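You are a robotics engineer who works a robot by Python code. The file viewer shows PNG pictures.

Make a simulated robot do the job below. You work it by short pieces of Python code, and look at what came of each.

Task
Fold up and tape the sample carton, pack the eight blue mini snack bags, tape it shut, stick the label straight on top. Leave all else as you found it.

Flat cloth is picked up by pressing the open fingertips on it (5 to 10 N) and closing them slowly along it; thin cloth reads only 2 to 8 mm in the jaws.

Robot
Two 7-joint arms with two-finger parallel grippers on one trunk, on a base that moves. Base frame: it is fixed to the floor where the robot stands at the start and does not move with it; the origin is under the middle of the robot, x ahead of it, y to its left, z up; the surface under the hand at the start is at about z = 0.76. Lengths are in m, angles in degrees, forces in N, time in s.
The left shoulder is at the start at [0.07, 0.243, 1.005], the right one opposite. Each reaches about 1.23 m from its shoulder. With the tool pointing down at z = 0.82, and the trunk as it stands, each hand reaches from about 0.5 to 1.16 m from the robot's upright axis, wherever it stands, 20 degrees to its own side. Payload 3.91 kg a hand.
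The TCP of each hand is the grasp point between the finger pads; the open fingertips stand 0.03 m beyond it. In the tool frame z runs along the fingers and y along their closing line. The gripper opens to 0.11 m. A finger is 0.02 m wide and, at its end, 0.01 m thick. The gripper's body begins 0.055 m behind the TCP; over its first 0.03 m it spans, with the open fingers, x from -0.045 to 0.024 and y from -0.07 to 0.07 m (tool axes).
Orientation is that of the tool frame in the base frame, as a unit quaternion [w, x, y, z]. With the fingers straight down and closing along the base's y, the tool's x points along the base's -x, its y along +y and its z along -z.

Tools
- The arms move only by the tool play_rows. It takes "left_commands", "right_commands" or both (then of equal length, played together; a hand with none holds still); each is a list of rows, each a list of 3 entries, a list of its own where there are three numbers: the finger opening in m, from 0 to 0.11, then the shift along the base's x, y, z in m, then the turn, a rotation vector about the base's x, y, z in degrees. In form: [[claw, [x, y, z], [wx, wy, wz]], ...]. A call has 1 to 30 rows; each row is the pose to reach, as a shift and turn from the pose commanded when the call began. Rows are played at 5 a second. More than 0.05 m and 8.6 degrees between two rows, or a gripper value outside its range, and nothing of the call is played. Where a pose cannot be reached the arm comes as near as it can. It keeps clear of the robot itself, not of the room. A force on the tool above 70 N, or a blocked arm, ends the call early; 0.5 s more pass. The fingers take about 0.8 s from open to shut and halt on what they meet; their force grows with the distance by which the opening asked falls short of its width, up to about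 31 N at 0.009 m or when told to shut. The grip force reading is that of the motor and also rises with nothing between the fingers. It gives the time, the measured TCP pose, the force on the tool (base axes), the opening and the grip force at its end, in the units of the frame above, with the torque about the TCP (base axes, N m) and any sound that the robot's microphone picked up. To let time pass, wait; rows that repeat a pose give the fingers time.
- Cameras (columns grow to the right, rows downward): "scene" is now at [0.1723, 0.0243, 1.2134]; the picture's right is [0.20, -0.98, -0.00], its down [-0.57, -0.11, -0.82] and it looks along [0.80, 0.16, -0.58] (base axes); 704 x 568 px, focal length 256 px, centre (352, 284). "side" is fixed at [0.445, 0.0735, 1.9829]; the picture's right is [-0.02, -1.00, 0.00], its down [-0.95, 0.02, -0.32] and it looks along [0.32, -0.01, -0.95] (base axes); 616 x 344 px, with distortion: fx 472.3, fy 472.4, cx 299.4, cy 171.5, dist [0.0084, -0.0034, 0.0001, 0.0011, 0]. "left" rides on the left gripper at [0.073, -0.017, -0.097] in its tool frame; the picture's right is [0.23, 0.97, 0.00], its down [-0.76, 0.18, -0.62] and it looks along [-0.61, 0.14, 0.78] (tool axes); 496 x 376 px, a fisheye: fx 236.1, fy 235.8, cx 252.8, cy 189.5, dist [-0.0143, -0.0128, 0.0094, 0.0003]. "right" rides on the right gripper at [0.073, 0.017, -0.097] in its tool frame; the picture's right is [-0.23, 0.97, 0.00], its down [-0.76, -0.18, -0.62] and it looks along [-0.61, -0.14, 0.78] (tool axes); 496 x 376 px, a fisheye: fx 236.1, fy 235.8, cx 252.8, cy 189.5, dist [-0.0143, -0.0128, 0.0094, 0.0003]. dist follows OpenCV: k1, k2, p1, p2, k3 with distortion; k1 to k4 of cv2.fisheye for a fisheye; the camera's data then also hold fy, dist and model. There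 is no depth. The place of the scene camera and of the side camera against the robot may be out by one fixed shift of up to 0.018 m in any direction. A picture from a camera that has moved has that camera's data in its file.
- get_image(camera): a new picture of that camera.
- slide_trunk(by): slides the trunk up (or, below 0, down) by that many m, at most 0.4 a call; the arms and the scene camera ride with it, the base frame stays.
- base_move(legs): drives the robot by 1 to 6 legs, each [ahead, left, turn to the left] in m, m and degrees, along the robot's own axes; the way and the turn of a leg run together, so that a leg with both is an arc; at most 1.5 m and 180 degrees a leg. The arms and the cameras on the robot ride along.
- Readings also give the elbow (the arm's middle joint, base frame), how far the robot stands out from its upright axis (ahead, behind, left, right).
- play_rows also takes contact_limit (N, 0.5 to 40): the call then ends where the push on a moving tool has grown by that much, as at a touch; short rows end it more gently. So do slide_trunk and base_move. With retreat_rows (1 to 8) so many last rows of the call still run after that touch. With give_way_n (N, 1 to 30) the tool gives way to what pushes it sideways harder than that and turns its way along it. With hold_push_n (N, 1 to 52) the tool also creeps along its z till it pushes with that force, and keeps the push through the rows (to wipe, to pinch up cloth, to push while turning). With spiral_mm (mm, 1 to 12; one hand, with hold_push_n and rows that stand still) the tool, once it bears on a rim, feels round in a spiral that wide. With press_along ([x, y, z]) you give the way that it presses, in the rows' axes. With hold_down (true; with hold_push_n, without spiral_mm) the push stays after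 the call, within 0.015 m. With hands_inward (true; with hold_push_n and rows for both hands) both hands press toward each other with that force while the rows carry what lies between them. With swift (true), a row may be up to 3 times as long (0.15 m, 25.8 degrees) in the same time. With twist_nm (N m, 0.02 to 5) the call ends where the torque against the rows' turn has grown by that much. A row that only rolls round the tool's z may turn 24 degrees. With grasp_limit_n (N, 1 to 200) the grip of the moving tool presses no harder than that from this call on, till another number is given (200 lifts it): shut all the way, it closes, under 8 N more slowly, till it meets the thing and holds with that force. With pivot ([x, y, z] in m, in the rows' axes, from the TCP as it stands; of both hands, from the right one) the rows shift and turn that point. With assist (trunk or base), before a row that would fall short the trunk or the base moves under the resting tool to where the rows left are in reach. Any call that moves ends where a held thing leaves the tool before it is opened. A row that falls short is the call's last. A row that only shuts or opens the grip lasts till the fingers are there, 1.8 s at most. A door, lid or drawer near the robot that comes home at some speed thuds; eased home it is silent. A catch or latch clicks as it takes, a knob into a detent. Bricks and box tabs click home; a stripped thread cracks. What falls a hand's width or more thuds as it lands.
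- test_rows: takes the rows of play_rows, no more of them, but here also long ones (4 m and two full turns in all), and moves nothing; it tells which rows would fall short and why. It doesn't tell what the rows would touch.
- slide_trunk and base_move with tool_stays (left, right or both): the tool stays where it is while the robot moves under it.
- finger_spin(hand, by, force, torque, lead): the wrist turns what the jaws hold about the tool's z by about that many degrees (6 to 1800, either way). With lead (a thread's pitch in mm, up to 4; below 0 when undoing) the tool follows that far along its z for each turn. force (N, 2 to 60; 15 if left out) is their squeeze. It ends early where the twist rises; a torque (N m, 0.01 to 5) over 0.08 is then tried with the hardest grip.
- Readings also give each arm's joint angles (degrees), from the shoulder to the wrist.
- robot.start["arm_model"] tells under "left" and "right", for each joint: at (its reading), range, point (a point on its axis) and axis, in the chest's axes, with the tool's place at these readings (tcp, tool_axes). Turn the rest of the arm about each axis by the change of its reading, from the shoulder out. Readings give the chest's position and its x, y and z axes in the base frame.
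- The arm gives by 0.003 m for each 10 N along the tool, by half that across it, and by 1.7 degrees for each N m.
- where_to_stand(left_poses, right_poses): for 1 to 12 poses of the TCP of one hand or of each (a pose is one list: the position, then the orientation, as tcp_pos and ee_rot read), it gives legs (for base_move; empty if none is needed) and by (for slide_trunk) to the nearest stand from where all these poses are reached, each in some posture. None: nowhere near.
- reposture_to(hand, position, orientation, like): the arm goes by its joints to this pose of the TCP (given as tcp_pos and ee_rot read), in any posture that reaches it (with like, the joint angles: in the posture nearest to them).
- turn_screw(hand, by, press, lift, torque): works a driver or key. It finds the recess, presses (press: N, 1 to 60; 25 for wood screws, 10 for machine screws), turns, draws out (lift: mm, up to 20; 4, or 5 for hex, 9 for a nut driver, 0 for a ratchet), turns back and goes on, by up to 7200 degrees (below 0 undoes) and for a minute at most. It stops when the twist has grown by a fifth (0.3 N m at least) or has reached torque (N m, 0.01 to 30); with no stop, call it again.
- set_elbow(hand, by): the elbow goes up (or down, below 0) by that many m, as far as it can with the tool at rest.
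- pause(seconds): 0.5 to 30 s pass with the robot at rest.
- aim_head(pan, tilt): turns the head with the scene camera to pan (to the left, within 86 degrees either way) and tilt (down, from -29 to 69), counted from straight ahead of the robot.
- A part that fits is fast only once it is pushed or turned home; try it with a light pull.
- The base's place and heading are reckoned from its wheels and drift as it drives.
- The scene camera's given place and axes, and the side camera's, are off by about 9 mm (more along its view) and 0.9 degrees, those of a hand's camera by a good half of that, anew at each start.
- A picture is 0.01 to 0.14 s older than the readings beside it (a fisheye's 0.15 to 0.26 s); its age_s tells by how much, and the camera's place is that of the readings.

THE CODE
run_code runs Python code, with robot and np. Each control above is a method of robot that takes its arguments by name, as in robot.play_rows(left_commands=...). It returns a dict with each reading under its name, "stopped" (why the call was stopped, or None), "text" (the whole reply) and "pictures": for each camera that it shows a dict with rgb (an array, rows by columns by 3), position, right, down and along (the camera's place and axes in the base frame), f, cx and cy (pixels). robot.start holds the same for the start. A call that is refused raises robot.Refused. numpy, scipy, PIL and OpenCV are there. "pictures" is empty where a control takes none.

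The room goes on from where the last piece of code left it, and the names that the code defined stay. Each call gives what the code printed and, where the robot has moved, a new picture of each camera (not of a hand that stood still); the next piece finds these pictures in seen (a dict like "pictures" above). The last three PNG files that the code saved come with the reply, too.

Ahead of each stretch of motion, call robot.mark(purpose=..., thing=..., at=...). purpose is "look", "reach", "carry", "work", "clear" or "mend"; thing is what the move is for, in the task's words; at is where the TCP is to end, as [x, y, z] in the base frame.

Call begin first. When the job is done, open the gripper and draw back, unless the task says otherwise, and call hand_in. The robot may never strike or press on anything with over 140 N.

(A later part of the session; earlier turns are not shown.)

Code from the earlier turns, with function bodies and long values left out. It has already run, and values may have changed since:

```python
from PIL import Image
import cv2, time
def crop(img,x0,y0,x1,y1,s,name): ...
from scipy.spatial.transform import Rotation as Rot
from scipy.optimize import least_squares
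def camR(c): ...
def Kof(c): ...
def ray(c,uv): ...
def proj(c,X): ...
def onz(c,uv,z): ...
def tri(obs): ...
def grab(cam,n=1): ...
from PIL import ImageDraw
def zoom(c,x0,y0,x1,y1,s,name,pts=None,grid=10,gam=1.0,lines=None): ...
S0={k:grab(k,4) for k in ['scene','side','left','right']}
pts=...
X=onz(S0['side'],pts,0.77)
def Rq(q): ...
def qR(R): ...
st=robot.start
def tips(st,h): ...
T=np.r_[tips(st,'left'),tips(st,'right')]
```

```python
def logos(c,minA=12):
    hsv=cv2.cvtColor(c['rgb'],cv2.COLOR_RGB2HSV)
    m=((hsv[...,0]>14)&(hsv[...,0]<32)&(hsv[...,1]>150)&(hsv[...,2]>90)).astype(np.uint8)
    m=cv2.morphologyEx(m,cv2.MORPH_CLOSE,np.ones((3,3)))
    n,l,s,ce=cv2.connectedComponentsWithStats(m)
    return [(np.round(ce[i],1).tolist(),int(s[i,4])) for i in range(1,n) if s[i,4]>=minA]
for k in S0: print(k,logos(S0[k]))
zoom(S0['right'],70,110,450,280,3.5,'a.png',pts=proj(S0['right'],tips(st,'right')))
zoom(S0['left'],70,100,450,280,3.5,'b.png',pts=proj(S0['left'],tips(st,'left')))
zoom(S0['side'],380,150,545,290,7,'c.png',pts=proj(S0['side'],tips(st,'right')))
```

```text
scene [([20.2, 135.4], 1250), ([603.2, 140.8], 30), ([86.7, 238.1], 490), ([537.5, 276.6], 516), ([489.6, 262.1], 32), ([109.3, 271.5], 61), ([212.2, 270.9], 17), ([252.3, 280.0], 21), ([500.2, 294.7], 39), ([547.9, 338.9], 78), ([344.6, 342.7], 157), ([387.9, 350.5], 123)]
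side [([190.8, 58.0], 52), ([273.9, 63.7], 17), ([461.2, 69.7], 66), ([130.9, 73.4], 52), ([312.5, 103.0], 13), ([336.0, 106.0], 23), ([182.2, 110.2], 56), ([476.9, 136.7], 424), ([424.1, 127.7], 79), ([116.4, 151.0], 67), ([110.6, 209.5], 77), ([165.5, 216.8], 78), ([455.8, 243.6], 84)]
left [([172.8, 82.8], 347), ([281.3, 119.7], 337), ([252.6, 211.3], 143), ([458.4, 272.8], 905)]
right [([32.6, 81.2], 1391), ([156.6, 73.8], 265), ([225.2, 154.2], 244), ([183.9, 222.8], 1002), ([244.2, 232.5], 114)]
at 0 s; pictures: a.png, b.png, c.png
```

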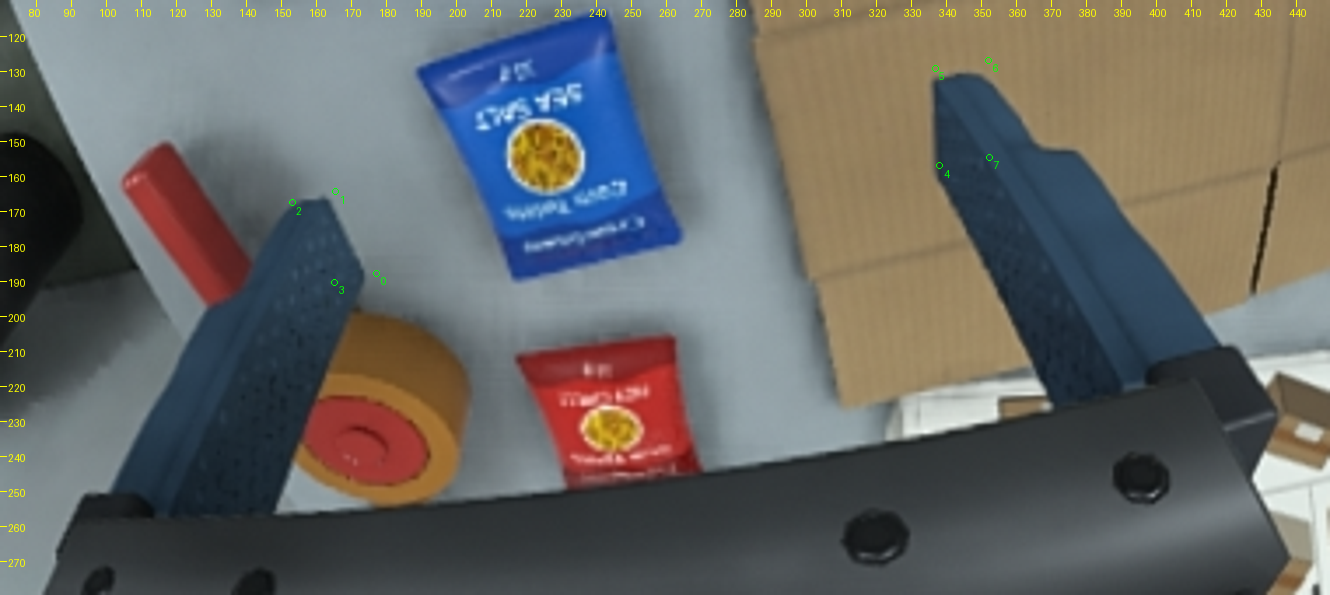

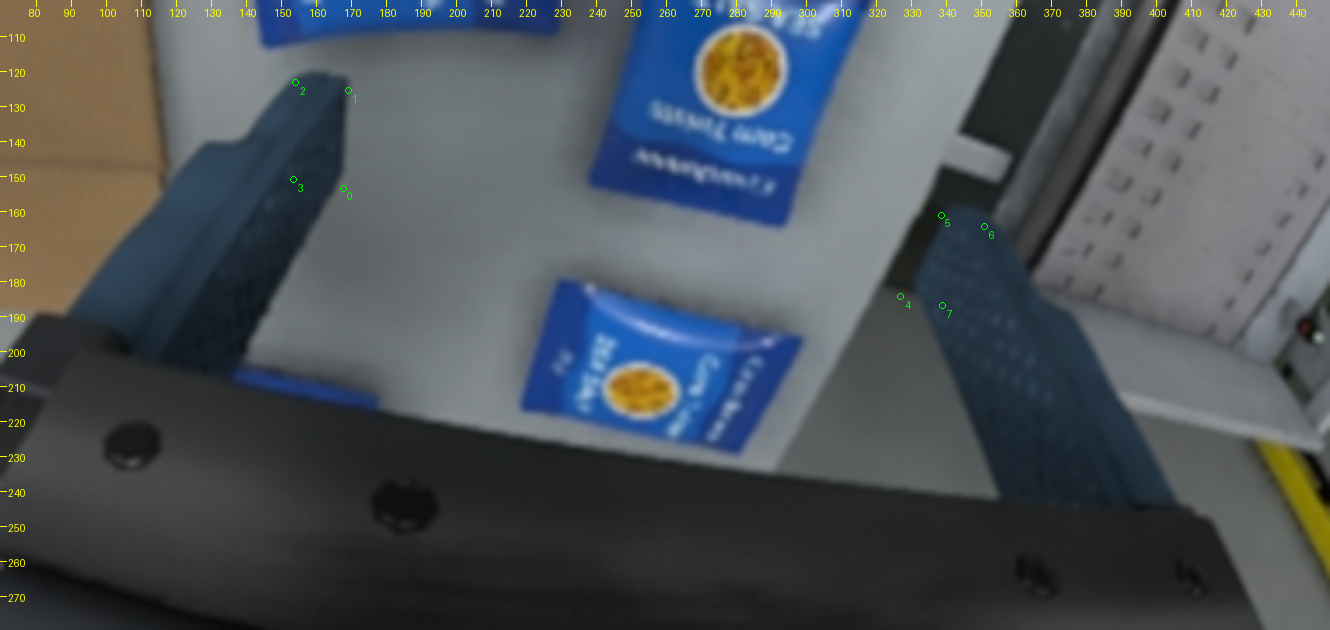

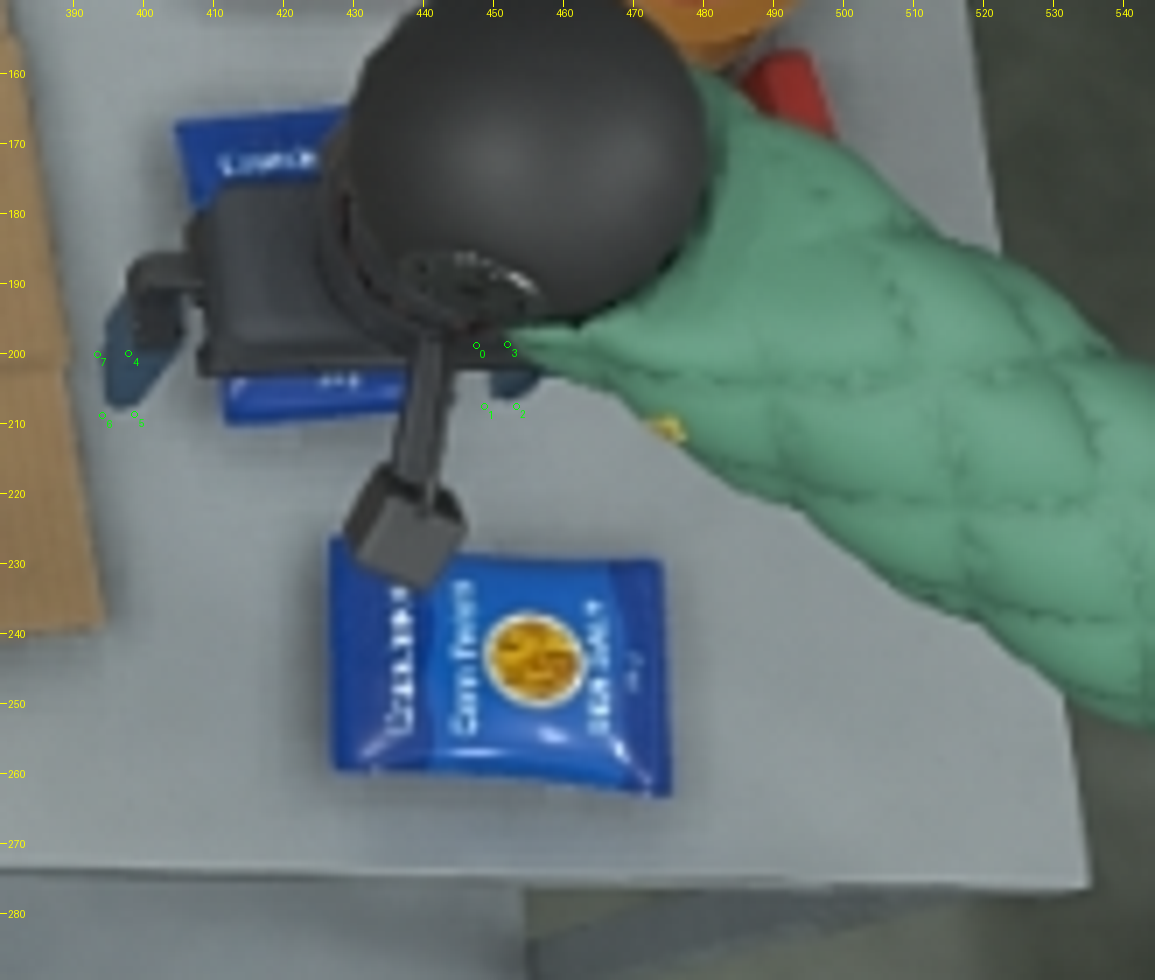

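```python
CORR={k:np.zeros(6) for k in S0}   # in camera axes: shift, rotvec
def fix(c,k,corr=None):
    if c.get('fixed') and corr is None: return c
    d=CORR[k] if corr is None else corr
    R=camR(c); o=dict(c)
    o['position']=c['position']+R.T@d[:3]
    R2=(R.T@Rot.from_rotvec(d[3:]).as_matrix()).T
    o['right'],o['down'],o['along']=R2; o['fixed']=True
    return o
obs={
'cFL':dict(side=(206.5,138.5),scene=(308.8,252.8),right=(480,173.5)),
'cFM':dict(side=(276.5,131),scene=(363.5,254),right=(427,194),left=(50.5,186.5)),
'cFR':dict(side=(375.3,121.5),scene=(445,257.7),right=(310,226)),
'c2L':dict(side=(206.5,172.5),scene=(300,267.6),right=(488.7,139.5),left=(116.5,148)),
'c2M':dict(side=(279.5,165.3),scene=(361.3,268.8),right=(434.3,155.5),left=(37.5,146)),
'c2R':dict(side=(382,154.5),scene=(452.3,274.2),right=(300.5,189.5)),
'c3L':dict(side=(208,218.5),scene=(287.8,289.8),left=(109.5,73.5)),
'c3M':dict(side=(283.5,210.3),scene=(356.7,293.3),right=(440,94.3),left=(24,83.5)),
'c3R':dict(side=(389,201),scene=(461.8,301),right=(284.5,120.5)),
'cNL':dict(side=(210.5,255.5),scene=(276.5,313.2),left=(109,6)),
'cNM':dict(side=(287,248.5),scene=(353.2,318),right=(437.3,37.5)),
'cNR':dict(side=(394.5,238.7),scene=(470,327.3),right=(269,54.5)),
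'b1':dict(side=(165.5,216.8),scene=(252.3,280),left=(172.8,82.8)),
'b2':dict(side=(110.6,209.5),scene=(212.2,270.9),left=(281.3,119.7)),
'b3':dict(side=(116.4,151),scene=(240.8,246.3),left=(252.6,211.3)),
'b4':dict(side=(182.2,110.2),scene=(298.3,236.4)),
'b5':dict(side=(130.9,73.4),scene=(274.5,221.7)),
'b6':dict(side=(190.8,58),scene=(315.8,220.6)),
'b7':dict(side=(455.8,243.6),scene=(547.9,338.9),right=(156.6,73.8)),
'b8':dict(scene=(500.2,294.7),right=(225.2,154.2)),
'r1':dict(side=(424.1,127.7),scene=(489.6,262.1),right=(244.2,232.5)),
'r2':dict(side=(461.2,69.7),scene=(514.5,241)),
'tL':dict(side=(65,268),scene=(147,303.8),left=(383,47)),
'tR':dict(side=(535,276.3),scene=(679,398),right=(60,74)),
'hub':dict(side=(477.6,136.3),scene=(543.8,264.5),right=(172.5,237)),
}
TL=tips(st,'left');TR=tips(st,'right')
known=[('scene',TL[:4].mean(0),(221.4,227.9)),('scene',TL[4:].mean(0),(180.3,225.2)),('scene',TR[4:].mean(0),(478.5,242.5)),('scene',TR[:4].mean(0),(543.2,247.2)),
('side',TR[5:7].mean(0),(397,207.8)),('side',TR[1:3].mean(0),(451.5,206.6)),
('right',TR[5],(336,131.5)),('right',TR[4],(337,159.5)),('right',TR[1],(163.3,165.5)),('right',TR[0],(174.5,189)),
('left',TL[1],(169.5,121.8)),('left',TL[0],(168,150)),('left',TL[5],(341.5,158)),('left',TL[4],(330.3,181))]
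cams=list(S0); names=list(obs)
X0=np.array([tri([(S0[k],np.array(uv)) for k,uv in obs[n].items()])[0] for n in names])
def res(p):
    cs={k:fix(S0[k],k,p[6*i:6*i+6]) for i,k in enumerate(cams)}
    X=p[24:].reshape(-1,3); r=[]
    for n,x in zip(names,X):
        for k,uv in obs[n].items(): r+=list((proj(cs[k],x)[0]-uv)/(0.5 if n[0]!='t' else 1.2))
    for k,x,uv in known: r+=list((proj(cs[k],x)[0]-uv)/0.7)
    for i,k in enumerate(cams):
        s=(0.012,0.015) if k in('scene','side') else (0.003,0.008)
        r+=list(p[6*i:6*i+3]/s[0])+list(p[6*i+3:6*i+6]/s[1])
    zb=[X[names.index(n)][2] for n in names if n[0] in'br']; r+=list((np.array(zb)-np.mean(zb))/0.002)
    r.append((X[names.index('tL')][2]-X[names.index('tR')][2])/0.002)
    return np.array(r)
sol=least_squares(res,np.r_[np.zeros(24),X0.ravel()],loss='soft_l1')
for i,k in enumerate(cams): CORR[k]=sol.x[6*i:6*i+6]; print(k,CORR[k][:3],np.degrees(CORR[k][3:]))
PT=dict(zip(names,sol.x[24:].reshape(-1,3)))
F0={k:fix(S0[k],k) for k in S0}
for n in names: print(n,PT[n],{k:np.round(proj(F0[k],PT[n])[0]-uv,1).tolist() for k,uv in obs[n].items()})
for k,x,uv in known: print(k,np.round(proj(F0[k],x)[0]-uv,1))
```

```text
scene [ 0.0125 -0.002   0.0207] [-0.0852  0.2167  0.1888]
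side [-0.0024  0.0028 -0.0006] [ 0.0178 -0.0042 -0.1519]
left [-0.0027  0.0015  0.0031] [-0.0525  0.4687  0.1184]
right [ 0.0013 -0.0005  0.0009] [ 0.364   0.0279 -0.712 ]
cFL [0.9621 0.3238 0.7639] {'side': [-0.2, 0.6], 'scene': [0.0, -0.1], 'right': [-0.2, 0.3]}
cFM [0.9782 0.1274 0.772 ] {'side': [-0.0, 0.2], 'scene': [0.2, -0.4], 'right': [0.0, 0.3], 'left': [0.3, -0.3]}
cFR [ 1.0026 -0.1504  0.771 ] {'side': [-0.1, -0.1], 'scene': [0.4, 0.2], 'right': [0.2, 0.0]}
c2L [0.8626 0.3189 0.7623] {'side': [0.2, 0.4], 'scene': [0.4, -0.1], 'right': [0.2, -0.2], 'left': [0.2, 0.4]}
c2M [0.878  0.1201 0.7709] {'side': [-0.1, -0.2], 'scene': [-0.2, 0.2], 'right': [-0.1, 0.3], 'left': [-0.2, -0.3]}
c2R [ 0.9037 -0.162   0.7696] {'side': [-0.0, -0.1], 'scene': [0.1, -0.0], 'right': [0.0, -0.1]}
c3L [0.7368 0.3102 0.7637] {'side': [-0.1, -0.7], 'scene': [-0.0, 0.2], 'left': [-0.1, -0.2]}
c3M [0.7507 0.1111 0.7706] {'side': [-0.3, 0.2], 'scene': [0.1, -0.1], 'right': [-0.1, -0.3], 'left': [-0.0, 0.4]}
c3R [ 0.7706 -0.171   0.7693] {'side': [0.3, 0.1], 'scene': [0.2, 0.3], 'right': [0.3, 0.2]}
cNL [0.6369 0.2994 0.7641] {'side': [-0.0, 0.2], 'scene': [-0.1, 0.1], 'left': [-0.1, 0.2]}
cNM [0.6511 0.1025 0.7699] {'side': [-0.1, -0.3], 'scene': [-0.1, -0.1], 'right': [-0.1, -0.3]}
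cNR [ 0.6695 -0.1748  0.772 ] {'side': [-0.3, -0.0], 'scene': [0.5, 0.1], 'right': [0.1, 0.0]}
b1 [0.7375 0.4165 0.7842] {'side': [-0.0, -0.2], 'scene': [-0.1, -0.0], 'left': [-0.0, -0.1]}
b2 [0.7591 0.5607 0.7846] {'side': [0.0, 0.1], 'scene': [0.1, -0.1], 'left': [0.0, 0.0]}
b3 [0.9232 0.562  0.7854] {'side': [0.2, -0.1], 'scene': [0.0, 0.1], 'left': [0.1, -0.0]}
b4 [1.0424 0.3911 0.7848] {'side': [-0.0, 0.0], 'scene': [0.1, 0.0]}
b5 [1.1633 0.5456 0.7848] {'side': [0.1, -0.0], 'scene': [-0.1, 0.0]}
b6 [1.211  0.3756 0.7845] {'side': [0.1, -0.0], 'scene': [-0.1, -0.1]}
b7 [ 0.6518 -0.3274  0.7838] {'side': [-0.1, -0.2], 'scene': [-0.4, -0.1], 'right': [-0.7, -0.1]}
b8 [ 0.7992 -0.2684  0.7846] {'scene': [-0.2, -0.1], 'right': [-0.1, -0.0]}
r1 [ 0.9749 -0.2817  0.7853] {'side': [0.1, -0.3], 'scene': [0.1, -0.1], 'right': [0.1, -0.3]}
r2 [ 1.1546 -0.408   0.7851] {'side': [0.0, -0.0], 'scene': [-0.0, 0.1]}
tL [0.6158 0.6738 0.7539] {'side': [-0.2, -0.2], 'scene': [-1.1, -0.2], 'left': [-0.7, 0.0]}
tR [ 0.569  -0.5287  0.754 ] {'side': [0.3, 0.0], 'scene': [-0.7, 0.4], 'right': [-1.0, 0.1]}
hub [ 0.9321 -0.4124  0.8156] {'side': [-0.0, 0.1], 'scene': [0.2, 0.2], 'right': [0.2, 0.2]}
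scene [0.2 1. ]
scene [-0.2  0.1]
scene [-0.1 -0.8]
scene [-0.2 -0.3]
side [0.4 0.2]
side [0.4 0.2]
right [-0.1  0.2]
right [-0.1  0.4]
right [-0.  -0.3]
right [ 0.4 -0.3]
left [ 0.1 -0.4]
left [-0.1  0. ]
left [ 0.2 -0.1]
left [-0.5  0.7]
at 0 s; pictures: none, as the robot has not moved
```

```python
AM=robot.start['arm_model']
def unit(v): v=np.array(v,float); return v/np.linalg.norm(v)
def rv(ax,deg): return Rot.from_rotvec(unit(ax)*np.radians(deg)).as_matrix()
def frame(z,x):
    z=unit(z); x=np.array(x,float); x=unit(x-z*(x@z)); return np.c_[x,np.cross(z,x),z]
def fk(h,q,chest):
    m=AM[h]; R=np.eye(3); t=np.zeros(3); pts=[];axs=[]
    for i in range(7):
        a=unit(m['axis'][i]); p=np.array(m['point'][i])
        pts.append(R@p+t); axs.append(R@a)
        Ri=Rot.from_rotvec(a*np.radians(q[i]-m['at'][i])).as_matrix()
        t=R@(p-Ri@p)+t; R=R@Ri
    cp,cR=chest
    T=np.array(m['tool_axes']).T; u,s,vt=np.linalg.svd(T);T=u@vt
    return cp+cR@(R@np.array(m['tcp'])+t), cR@R@T, cp+np.array(pts)@cR.T, np.array(axs)@cR.T
def chest_of(r,dz=0,dx=0,dy=0): return (np.array(r['chest position'])+[dx,dy,dz],np.array(r['chest axes']).T)
def ik(h,p,R,q0,chest,it=60):
    q=np.array(q0,float); rg=np.array(AM[h]['range']); mid=rg.mean(1); half=(rg[:,1]-rg[:,0])/2
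    for k in range(it):
        pp,RR,pts,axs=fk(h,q,chest)
        e=np.r_[p-pp,0.3*Rot.from_matrix(R@RR.T).as_rotvec()]
        if np.linalg.norm(e)<2e-4 and k>3: break
        J=np.r_[np.cross(axs,pp-pts).T,0.3*axs.T]
        s=(q-mid)/half; w=1/(1+200*np.clip(np.abs(s)-0.85,0,1)**1.0)
        Jw=J*w; Ji=w[:,None]*(J.T@np.linalg.inv(Jw@J.T+1e-4*np.eye(6)))
        dq=Ji@e+(np.eye(7)-Ji@J)@(-0.05*s**5)
        dq=np.degrees(dq); dq*=min(1,15/np.abs(dq).max()); q=np.clip(q+dq,rg[:,0],rg[:,1])
    pp,RR,pts,axs=fk(h,q,chest)
    return q,np.linalg.norm(p-pp),np.degrees(Rot.from_matrix(R@RR.T).magnitude()),pts
for h in('left','right'):
    p,R,pts,_=fk(h,st[h+'_joint angles'],chest_of(st)); print(h,p,st[h+'_tcp_pos'],R.round(3).tolist(),pts[3],pts[5])
LAST=st
CMD={h:dict(p=np.array(st[h+'_tcp_pos']),R=Rq(st[h+'_ee_rot']),g=0.11) for h in('left','right')}
def sync(h,r=None):
    r=r or LAST; CMD[h]['p']=np.array(r[h+'_tcp_pos']); CMD[h]['R']=Rq(r[h+'_ee_rot'])
def cur(h): return (CMD[h]['p'].copy(),CMD[h]['R'].copy(),CMD[h]['g'])
def torows(h,seq):
    c=CMD[h]
    return [[float(np.clip(g,0,0.11)),[float(x) for x in np.array(p)-c['p']],[float(x) for x in np.degrees(Rot.from_matrix(R@c['R'].T).as_rotvec())]] for p,R,g in seq]
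def brief(r,hs=('left','right')):
    print('t',r.get('t'),'stopped:',r.get('stopped'))
    for h in hs:
        e=np.array(r[h+'_tcp_pos'])-CMD[h]['p']; a=np.degrees(Rot.from_matrix(Rq(r[h+'_ee_rot'])@CMD[h]['R'].T).as_rotvec())
        print(' ',h,'p',r[h+'_tcp_pos'],'err mm',np.round(e*1000,1),np.round(a,1),'F',r[h+'_wrist_force'],'T',r[h+'_wrist_torque'],'gap',r[h+'_finger_gap'],'gf',r[h+'_gripper_force'],'\n     q',r[h+'_joint angles'],'elb',r[h+'_elbow'])
    keys=('t:','left_','right_','trunk travel','robot x','stands out','chest ','head pan')
    ex=[l for l in r['text'].split('\n') if l.strip() and not l.startswith(keys)]
    if ex: print('  >>',' | '.join(ex))
LOG=[]
def play(L=None,Rr=None,quiet=False,**kw):
    global LAST
    seqs={h:list(s) for h,s in(('left',L),('right',Rr)) if s is not None}
    n=max(len(s) for s in seqs.values())
    for s in seqs.values(): s+= [s[-1]]*(n-len(s))
    k=int(np.ceil(n/30)); m=int(np.ceil(n/k))
    for i in range(0,n,m):
        r=robot.play_rows(**{h+'_commands':torows(h,s[i:i+m]) for h,s in seqs.items()},**kw); LAST=r; LOG.append(r['text'])
        for h,s in seqs.items():
            p,R,g=s[i:i+m][-1]; CMD[h].update(p=np.array(p,float),R=np.array(R),g=g)
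        if r['stopped'] or not quiet: brief(r,list(seqs))
        if r['stopped']:
            for h in seqs: sync(h)
            break
    return r
def test(L=None,Rr=None):
    seqs={h:list(s) for h,s in(('left',L),('right',Rr)) if s is not None}
    n=max(len(s) for s in seqs.values())
    for s in seqs.values(): s+= [s[-1]]*(n-len(s))
    idx=np.unique(np.round(np.linspace(0,n-1,min(n,30))).astype(int))
    r=robot.test_rows(**{h+'_commands':torows(h,[s[i] for i in idx]) for h,s in seqs.items()}); print(r['text'][:900]); return r
def lerp(a,b,t):
    d=Rot.from_matrix(b[1]@a[1].T).as_rotvec()
    return (np.array(a[0])*(1-t)+np.array(b[0])*t, Rot.from_rotvec(d*t).as_matrix()@a[1], a[2]*(1-t)+b[2]*t)
def cost(a,b,v,w): return max(np.linalg.norm(np.array(a[0])-b[0])/v,np.degrees(Rot.from_matrix(b[1]@a[1].T).magnitude())/w,abs(a[2]-b[2])/0.03,1e-6)
def dense(keys,rnd=0.35,N=24):
    # polyline through keys with rounded corners
    out=[keys[0]]
    for i in range(1,len(keys)):
        a,b=keys[i-1],keys[i]
        if i<len(keys)-1 and rnd>0:
            c=keys[i+1]; s=lerp(a,b,1-rnd); e=lerp(b,c,rnd); st_=out[-1]
            out+=[lerp(st_,s,t) for t in np.linspace(0,1,N)[1:]]
            out+=[lerp(lerp(s,b,t),lerp(b,e,t),t) for t in np.linspace(0,1,N)[1:]]
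        else:
            st_=out[-1]; out+=[lerp(st_,b,t) for t in np.linspace(0,1,N)[1:]]
    return out
def timed(ds,v=0.04,w=7.0,n=None,ease=2.0):
    # ds: list of dense paths of equal length (one per hand) -> rows on a common clock
    c=np.r_[0,np.cumsum([max(cost(d[i-1],d[i],v,w) for d in ds) for i in range(1,len(ds[0]))])]
    N=n or max(1,int(np.ceil(c[-1]+ease)))
    sp=np.array([min(1,(i+1)/(ease+1),(N-i)/(ease+1)) for i in range(N)]); s=np.cumsum(sp)/sp.sum()*c[-1]
    outs=[]
    for d in ds:
        o=[]
        for x in s:
            j=int(np.clip(np.searchsorted(c,x),1,len(c)-1)); o.append(lerp(d[j-1],d[j],float(np.clip((x-c[j-1])/(c[j]-c[j-1]),0,1))))
        outs.append(o)
    return outs
def path(h,keys,v=0.04,w=7.0,n=None,rnd=0.35,start=None,ease=2.0): return timed([dense([start or cur(h)]+list(keys),rnd)],v,w,n,ease)[0]
def path2(kl,kr,v=0.04,w=7.0,rnd=0.35):
    n=max(len(path('left',kl,v,w,rnd=rnd)),len(path('right',kr,v,w,rnd=rnd)))
    return path('left',kl,v,w,n,rnd),path('right',kr,v,w,n,rnd)
def pics(n=2,cams=('scene','side','left','right')):
    o={}
    for k in cams:
        ims=[]
        for i in range(n if k in('scene','side') else 3*n):
            c=robot.get_image(camera=k)['pictures'][k]; ims.append(c['rgb'].astype(float))
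        c=dict(c); c['rgb']=np.clip(np.mean(ims,0)+.5,0,255).astype(np.uint8); o[k]=fix(c,k)
    return o
# sheet, printer, gun
print('sheet TL',tri([(F0['side'],np.array((211,0.5))),(F0['scene'],np.array((337,161.5)))]))
print('sheet TR',tri([(F0['side'],np.array((381.5,21))),(F0['scene'],np.array((453.5,169.5)))]))
print('sheet BL',tri([(F0['side'],np.array((216,103.3))),(F0['scene'],np.array((324,241)))]))
print('sheet BR',tri([(F0['side'],np.array((362,122.5))),(F0['scene'],np.array((434.3,257.3)))]))
print('handle end',tri([(F0['scene'],np.array((600.3,311.5))),(F0['right'],np.array((104,161.5)))]))
print('handle front',tri([(F0['scene'],np.array((566.5,280.8))),(F0['side'],np.array((494.5,156.8)))]))
print('roller top',onz(F0['side'],[(488,98.7)],0.81))
zoom(F0['side'],445,80,525,175,12,'a.png',grid=5,gam=0.7)
```

```text
left [0.7204 0.5146 0.9799] [0.7281, 0.5167, 0.9723] [[-1.0, 0.0, 0.007], [0.0, 1.0, 0.0], [-0.007, 0.0, -1.0]] [0.3169 0.7224 0.9562] [0.719  0.5145 1.17  ]
right [ 0.7013 -0.2075  1.0062] [0.7102, -0.2067, 1.0008] [[-1.0, 0.0, 0.008], [0.0, 1.0, -0.0], [-0.008, -0.0, -1.0]] [ 0.4775 -0.5998  0.9787] [ 0.6996 -0.2074  1.1963]
sheet TL (array([1.221 , 0.2749, 1.0212]), [0.3, 0.2])
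sheet TR (array([ 1.1515, -0.139 ,  1.0219]), [0.4, 0.3])
sheet BL (array([1.0762, 0.3014, 0.7577]), [0.2, 0.2])
sheet BR (array([ 1.0003, -0.1135,  0.7706]), [0.1, 0.1])
handle end (array([ 0.75  , -0.4709,  0.8017]), [0.1, 0.1])
handle front (array([ 0.8787, -0.4554,  0.8001]), [0.0, 0.0])
roller top [[ 1.0467 -0.4597  0.81  ]]
at 0 s; pictures: a.png
```

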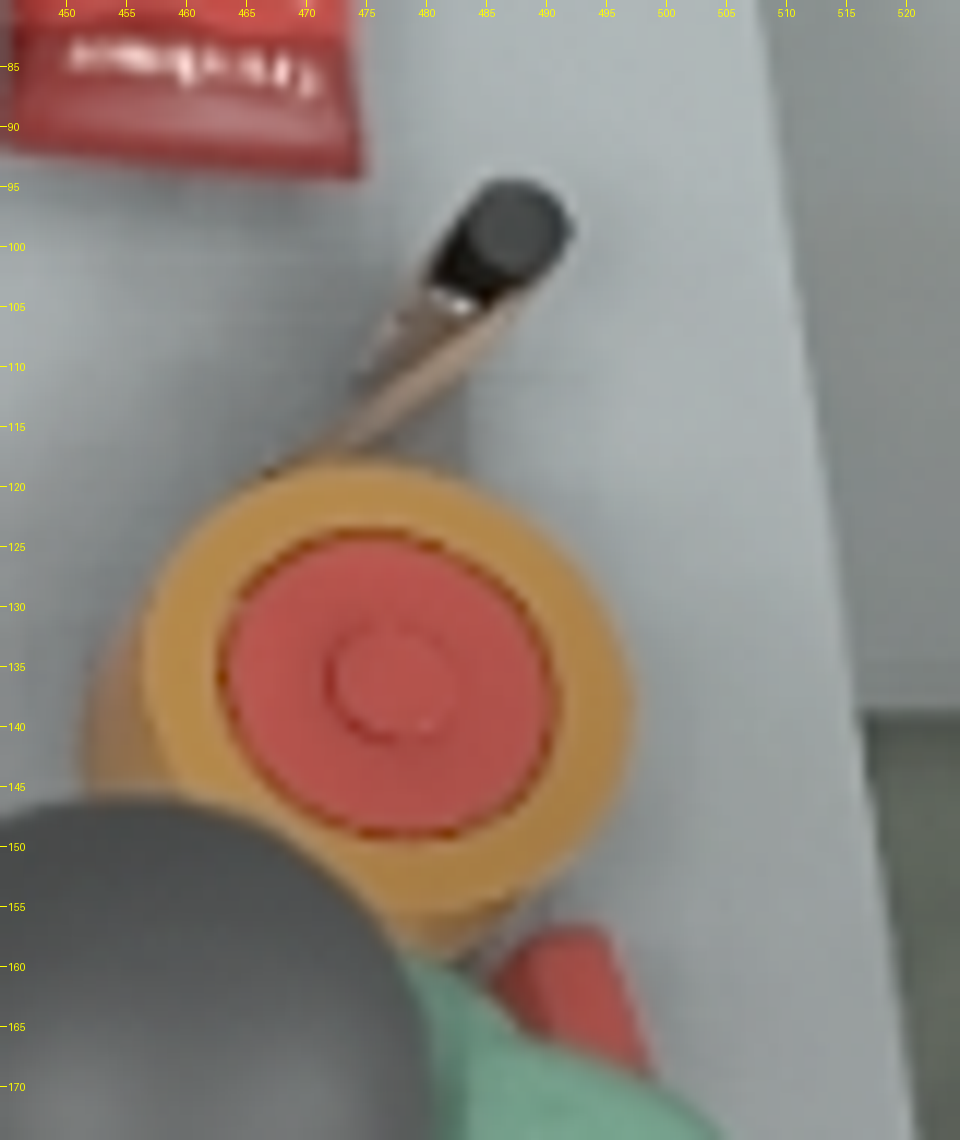

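```python
ZT=0.755
ez=np.array([0,0,1.]);ex=np.array([1.,0,0]);ey=np.array([0,1.,0])
A0=(PT['c2L']+PT['c3L'])/2; C0=(PT['c2R']+PT['c3R'])/2
u=unit((C0-A0)*[1,1,0]); v=np.cross(ez,u); print(u,v,A0,C0)
def tcp_for(pt,R,off): return np.array(pt)-R@np.array(off)
RL1=frame(-ez,-v)
pL1=tcp_for([*(A0-u*0.003+v*0.02)[:2],ZT],RL1,[0,-0.065,0.03])
RR1=frame(-ez*np.cos(np.radians(15))-u*np.sin(np.radians(15)),-v); gR=0.075
pR1=tcp_for([*(C0+u*0.006+v*0.02)[:2],ZT+0.005],RR1,[0,-gR/2,0.03])
print(pL1,pR1)
tests={'left':[(pL1,RL1),(np.array([0.66,0.30,0.86]),frame(ex,ez)),(np.array([0.76,0.20,1.07]),frame(-ez,ex))],
'right':[(pR1,RR1),(pR1+[0,0.16,0.2],RR1),(np.array([0.66,0.04,0.86]),frame(ex,ez)),(np.array([0.76,-0.08,1.07]),frame(-ez,ex))]}
tests2={'left':[(pL1,RL1),(np.array([0.66,0.30,0.86]),frame(ex,-ez)),(np.array([0.76,0.20,1.07]),frame(-ez,-ex))],
'right':[(pR1,RR1),(pR1+[0,0.16,0.2],RR1),(np.array([0.66,0.04,0.86]),frame(ex,-ez)),(np.array([0.76,-0.08,1.07]),frame(-ez,-ex))]}
def iktrack(h,keys,q,chest,show=True,start=None,n=8):
    a=start or (*fk(h,q,chest)[:2],0); out=[]
    for b in keys:
        b=(b[0],b[1],0); worst=0;wa=0
        for t in np.linspace(0,1,n+1)[1:]:
            p,R,_=lerp(a,b,t); q,e,ea,pts=ik(h,p,R,q,chest,25); worst=max(worst,e);wa=max(wa,ea)
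        a=b; out.append(q)
        if show: print(h,np.round(b[0],3),'q',q.round(0),'worst',round(worst,4),round(wa,1),'elbow',pts[3].round(2),'wrist',pts[5].round(2))
    return out
for dz in(0.15,0.3):
    print(dz)
    for h in tests2: iktrack(h,tests2[h],st[h+'_joint angles'],chest_of(st,dz))
```

```text
[ 0.0776 -0.997   0.    ] [ 0.997   0.0776 -0.    ] [0.7997 0.3146 0.763 ] [ 0.8371 -0.1665  0.7695]
[0.8144 0.3839 0.785 ] [ 0.8553 -0.1426  0.7987]
0.15
left [0.814 0.384 0.785] q [ 74.  54. -87.  92.  80. -81.  43.] worst 0.0002 0.0 elbow [0.4  0.66 1.06] wrist [0.81 0.38 0.98]
left [0.66 0.3  0.86] q [ 47.  68. -83. 131. -40. -67. 105.] worst 0.0 0.0 elbow [0.25 0.73 1.  ] wrist [0.47 0.3  0.86]
left [0.76 0.2  1.07] q [  90.   45.  -79.  104.   93. -101.   59.] worst 0.0001 0.0 elbow [0.48 0.6  1.16] wrist [0.76 0.2  1.26]
right [ 0.855 -0.143  0.799] q [  75.   37.  -85.   86.  -91.   74. -137.] worst 0.0002 0.0 elbow [ 0.51 -0.54  1.04] wrist [ 0.86 -0.19  0.98]
right [0.855 0.017 0.999] q [  88.   25.  -83.   85.  -84.   83. -125.] worst 0.0 0.0 elbow [ 0.57 -0.44  1.14] wrist [ 0.86 -0.03  1.18]
right [0.66 0.04 0.86] q [ 110.   -7. -147.  122. -164.  107.  -23.] worst 0.016 1.7 elbow [ 0.58 -0.16  1.3 ] wrist [0.47 0.05 0.87]
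right [ 0.76 -0.08  1.07] q [ 114.   33. -111.  101.  -71.   80. -117.] worst 0.0004 0.1 elbow [ 0.51 -0.51  1.34] wrist [ 0.76 -0.08  1.26]
0.3
left [0.814 0.384 0.785] q [ 62.  50. -84.  83.  73. -73.  40.] worst 0.0001 0.0 elbow [0.41 0.63 1.13] wrist [0.81 0.38 0.98]
left [0.66 0.3  0.86] q [ 29.  60. -74. 118. -55. -63. 112.] worst 0.0 0.0 elbow [0.22 0.69 1.05] wrist [0.47 0.3  0.86]
left [0.76 0.2  1.07] q [ 73.  45. -72. 105.  79. -99.  58.] worst 0.0 0.0 elbow [0.46 0.6  1.19] wrist [0.76 0.2  1.26]
right [ 0.855 -0.143  0.799] q [  65.   34.  -85.   78.  -97.   67. -142.] worst 0.0002 0.0 elbow [ 0.5  -0.51  1.11] wrist [ 0.86 -0.19  0.98]
right [0.855 0.017 0.999] q [  78.   25.  -85.   84.  -92.   77. -127.] worst 0.0 0.0 elbow [ 0.57 -0.44  1.2 ] wrist [ 0.86 -0.03  1.18]
right [0.66 0.04 0.86] q [  95.  -10. -147.  110. -164.  109.  -20.] worst 0.0633 8.0 elbow [ 0.6  -0.13  1.32] wrist [0.46 0.1  0.9 ]
right [ 0.76 -0.08  1.07] q [ 103.   33. -112.  102.  -82.   73. -113.] worst 0.0258 3.7 elbow [ 0.54 -0.51  1.4 ] wrist [ 0.76 -0.08  1.26]
at 0 s; pictures: none, as the robot has not moved
```

```python
robot.mark(purpose='reach',thing='sample carton',at=[float(x) for x in pR1])
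r=robot.slide_trunk(by=0.18,tool_stays='both'); LAST=r; brief(r); print(r['chest position'])
sync('left');sync('right')
up=np.array([0,0,1.])
L,Rr=path2([(pL1+[0,0.004,0.08],RL1,0.11),(pL1+[0,0.002,0.018],RL1,0.11)],[(pR1+[0,-0.004,0.08],RR1,gR),(pR1+[0,-0.002,0.018],RR1,gR)])
test(L,Rr)
r=play(L,Rr)
S1=pics()
zoom(S1['side'],440,80,530,220,8,'a.png',grid=5,gam=0.7)
```

```text
t 3.4 stopped: None
  left p [0.7279, 0.5169, 0.9719] err mm [-0.2  0.2 -0.4] [-0.1 -0.   0. ] F [0.0, 0.5, 0.7] T [0.01, 0.01, -0.01] gap 0.11 gf 0.1 
     q [60.2, 68.6, -54.4, 103.3, 81.3, -99.3, 30.6] elb [0.2745, 0.732, 1.0934]
  right p [0.7096, -0.2062, 0.9991] err mm [-0.6  0.5 -1.7] [0. 0. 0.] F [-0.2, -0.3, 0.1] T [-0.01, 0.01, 0.01] gap 0.1102 gf 0.1 
     q [71.7, 47.8, -65.8, 113.8, -97.6, 104.1, -117.6] elb [0.4439, -0.6204, 1.0768]
[0.0105, 0.0013, 1.1849]
every row is in reach
t 6.4 stopped: None
  left p [0.815, 0.385, 0.8059] err mm [ 0.6 -0.9  2.9] [-0.1 -0.1  0. ] F [0.3, -0.1, -1.0] T [0.0, 0.01, 0.0] gap 0.11 gf 0.0 
     q [55.9, 51.7, -60.6, 93.2, 69.4, -91.9, 40.1] elb [0.3784, 0.6484, 0.9934]
  right p [0.855, -0.1462, 0.8183] err mm [-0.3 -1.6  1.6] [-0.1  0.1  0.2] F [0.1, 0.4, -0.3] T [0.03, -0.01, 0.03] gap 0.0749 gf 0.1 
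     q [62.5, 36.3, -67.2, 88.3, -101.3, 84.3, -138.0] elb [0.4823, -0.5379, 0.9856]
  >> left joints allow a turn about the tool's z of: [210.0, -150.0] | right joints allow a turn about the tool's z of: [330.0, -30.0]
at 6 s; pictures: scene, right, left, side, a.png
```

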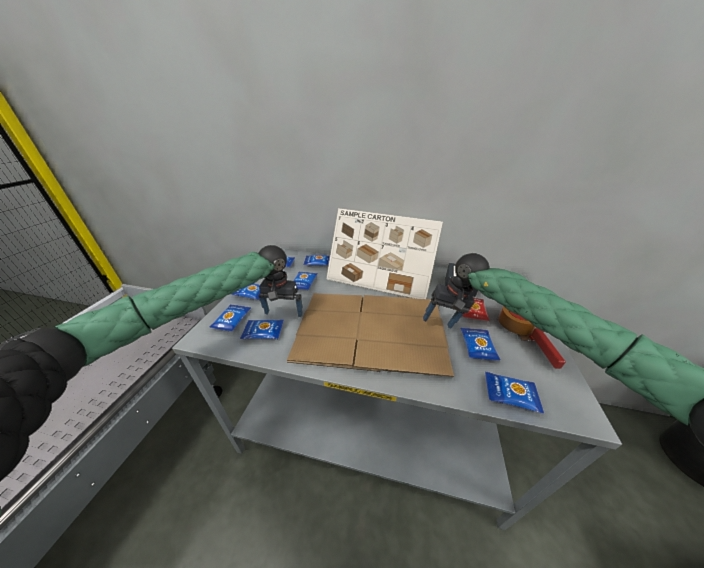

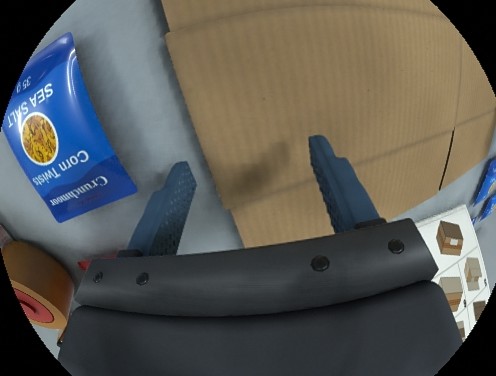

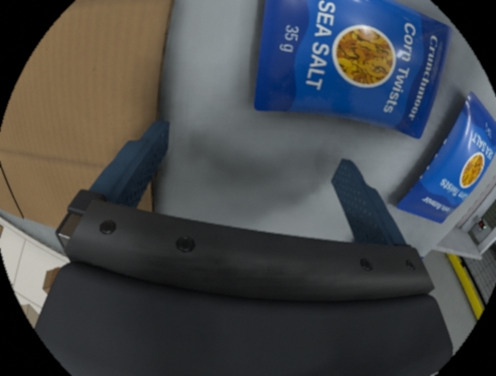

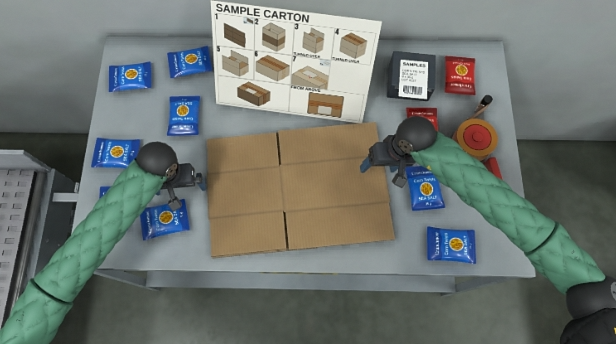

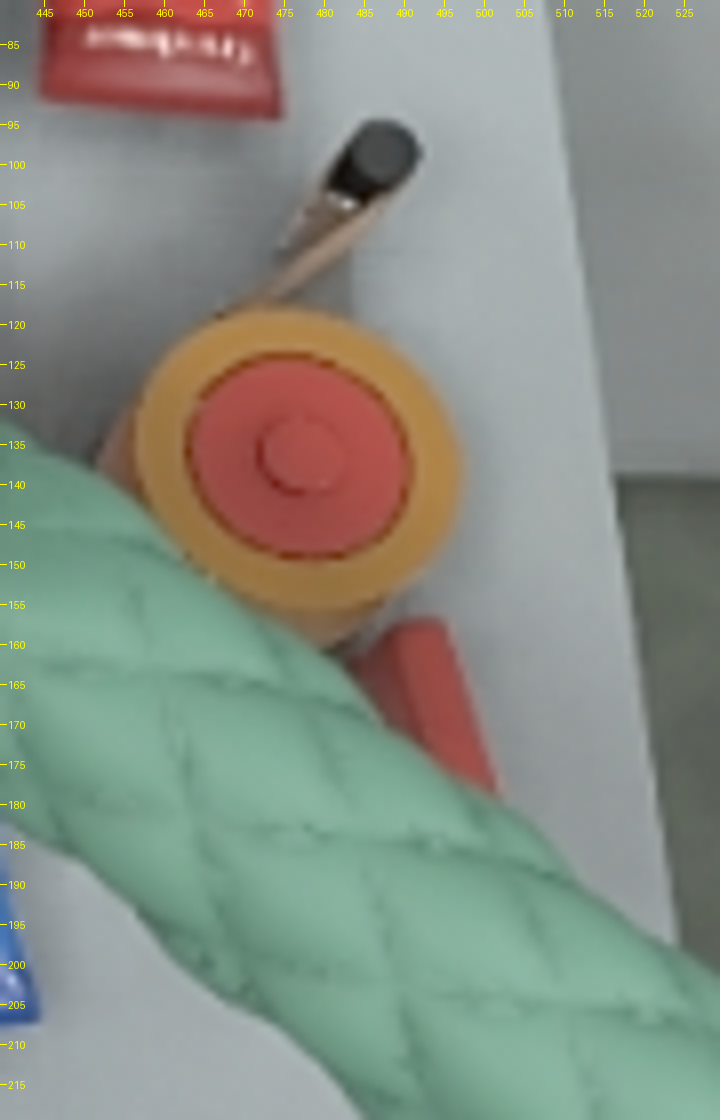

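```python
r=robot.get_image(camera='left'); print({k:r[k] for k in r if k not in('pictures','text')})
S1=pics()
ln=lambda c,a,b:proj(c,np.linspace(a,b,12))
Lc=S1['left'];Rc=S1['right']
footL=[pL1+[0,0.002,0]+RL1@np.array([sx*0.01,-y,0.03]) for sx,y in((-1,.055),(1,.055),(1,.065),(-1,.065),(-1,.055))]
zoom(Lc,60,0,260,240,4,'a.png',lines=[ln(Lc,PT['c2L'],PT['c3L']),proj(Lc,footL)])
zoom(Rc,120,0,360,260,4,'b.png',lines=[ln(Rc,PT['c2R'],PT['c3R']),ln(Rc,PT['c2R'],PT['c2M'])])
zoom(Rc,0,200,140,350,7,'c.png',gam=0.7)
```

```text
{'stopped': None, 'taken': ''}
at 6 s; pictures: a.png, b.png, c.png
```

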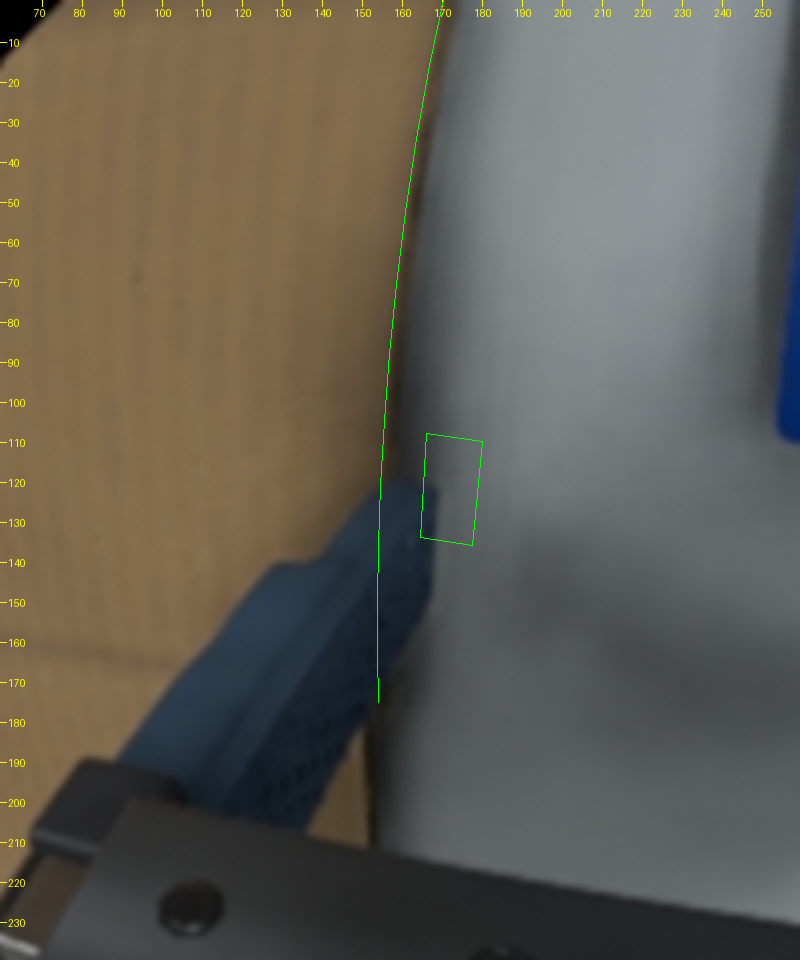

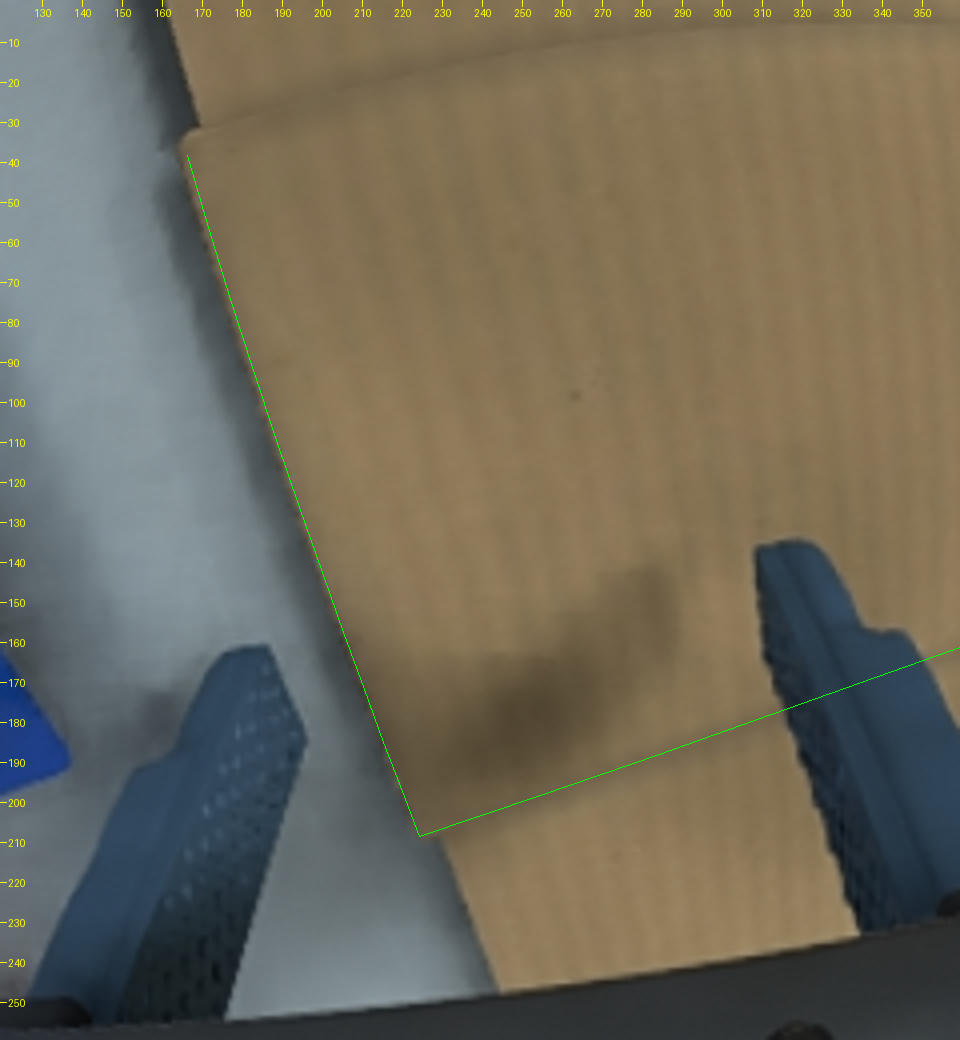

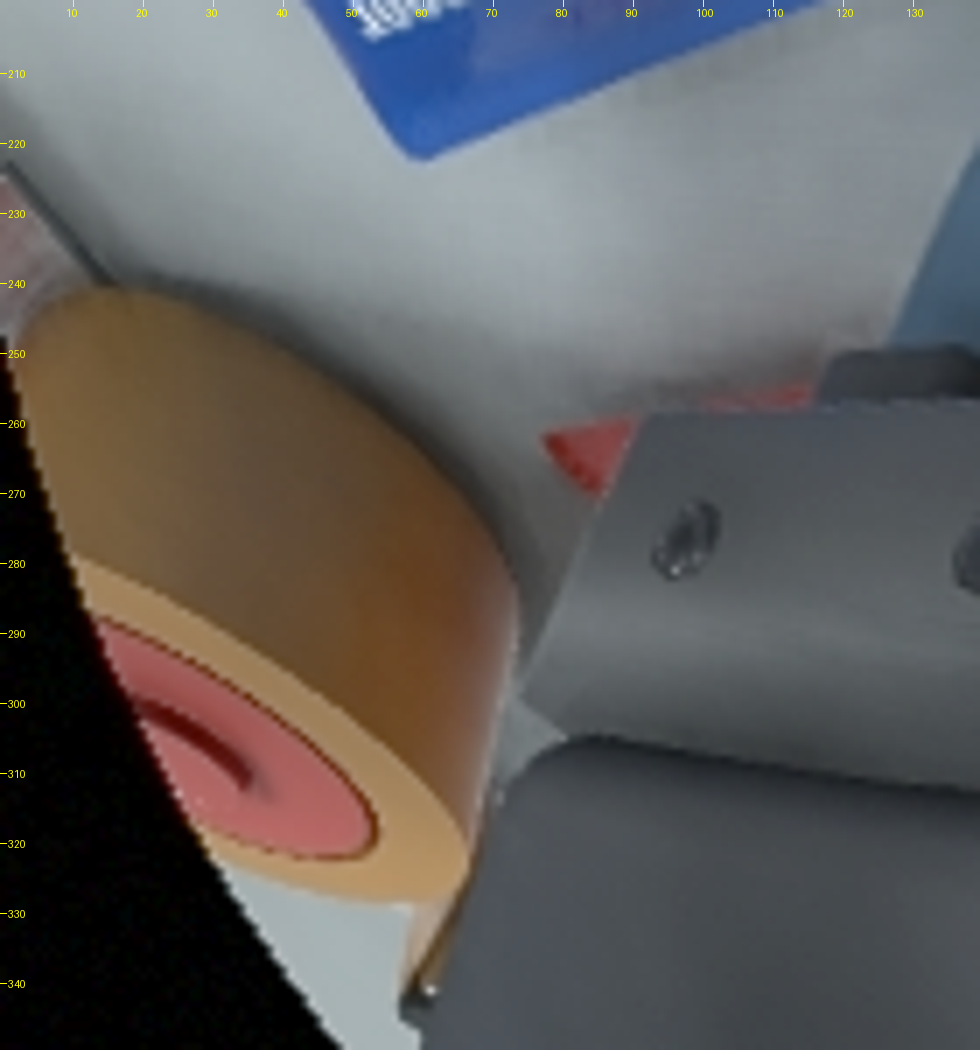

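```python
L=path('left',[(pL1+[0,0.001,-0.003],RL1,0.11)],n=8); Rr=path('right',[(pR1+[0,0,0.0],RR1,gR)],n=8)
r=play(L,Rr,contact_limit=3)
```

```text
t 8.4 stopped: stopped in row 8 (left hand): the force on the tool changed by as much as was asked; the commanded pose now lies on the row's line, as far along as the tool got
  left p [0.8147, 0.3843, 0.7888] err mm [ 0.3 -0.6  6.8] [-0.1 -0.1  0. ] F [1.0, 0.2, 0.5] T [-0.03, -0.02, 0.03] gap 0.11 gf 0.1 
     q [55.0, 51.4, -60.8, 92.7, 68.7, -90.9, 39.9] elb [0.3786, 0.6465, 0.9923]
  right p [0.856, -0.143, 0.8038] err mm [ 0.7 -0.4  5.1] [-0.2  0.1  0.2] F [0.1, 0.5, -0.2] T [0.03, 0.0, -0.01] gap 0.0749 gf 0.1 
     q [61.9, 35.9, -67.6, 87.5, -101.9, 83.4, -138.4] elb [0.4809, -0.5313, 0.978]
  >> left joints allow a turn about the tool's z of: [210.0, -150.0] | right joints allow a turn about the tool's z of: [330.0, -30.0] | stopped in row 8 (left hand): the force on the tool changed by as much as was asked; the commanded pose now lies on the row's line, as far along as the tool got
at 8 s; pictures: scene, right, left, side
```

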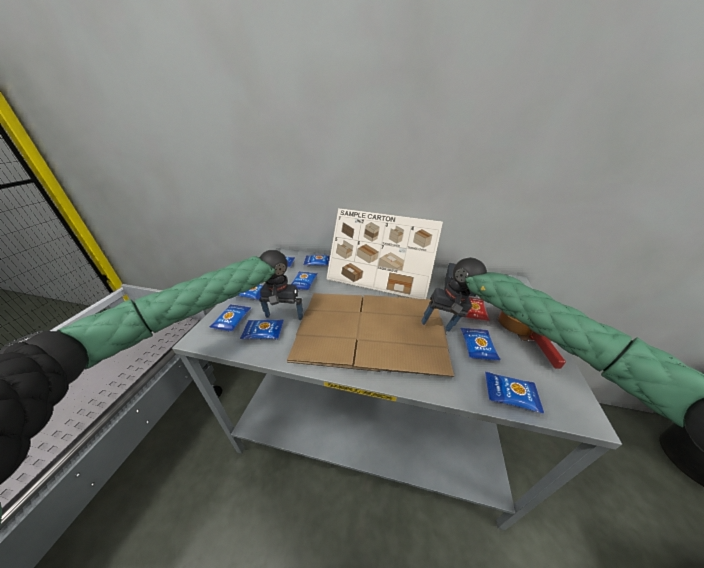

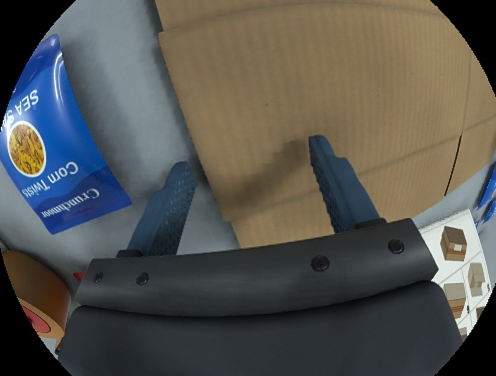

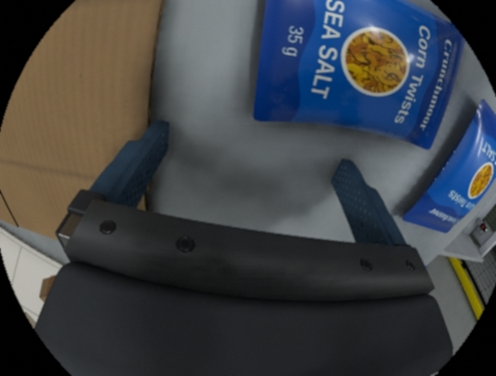

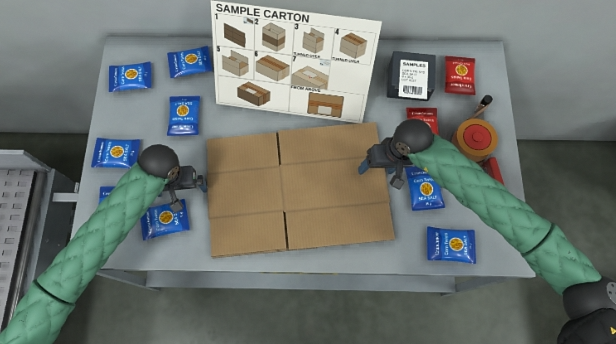

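```python
ZT=0.758
pl,_,_=cur('left'); pr,_,_=cur('right')
robot.mark(purpose='work',thing='sample carton',at=[float(x) for x in pr-u*0.016])
CMD['left']['R']=RL1; CMD['right']['R']=RR1
L=path('left',[(pl+[0,0,-0.001],RL1,0.11)],n=2,ease=0)
Rr=[(pr-u*s+[0,0,-0.003],RR1,gR) for s in np.arange(0.002,0.0201,0.0015)]
r=play(L,Rr,contact_limit=9)
```

```text
t 11.5 stopped: None
  left p [0.8138, 0.3865, 0.7898] err mm [-0.9  2.2  2. ] [ 0.  -0.1  0. ] F [-0.6, 4.3, 1.9] T [0.09, 0.06, -0.08] gap 0.1092 gf 0.0 
     q [54.9, 51.6, -60.8, 92.6, 68.7, -90.9, 39.7] elb [0.3765, 0.6439, 0.9881]
  right p [0.8522, -0.1261, 0.801] err mm [-2.2 -3.   0.2] [-0.5 -0.  -0.1] F [0.1, -7.2, -0.5] T [-0.18, 0.04, 0.03] gap 0.076 gf 3.0 
     q [62.0, 34.6, -68.2, 87.5, -102.8, 83.2, -137.0] elb [0.4864, -0.5189, 0.9765]
  >> left joints allow a turn about the tool's z of: [210.0, -150.0] | right joints allow a turn about the tool's z of: [330.0, -30.0]
at 12 s; pictures: scene, right, side
```

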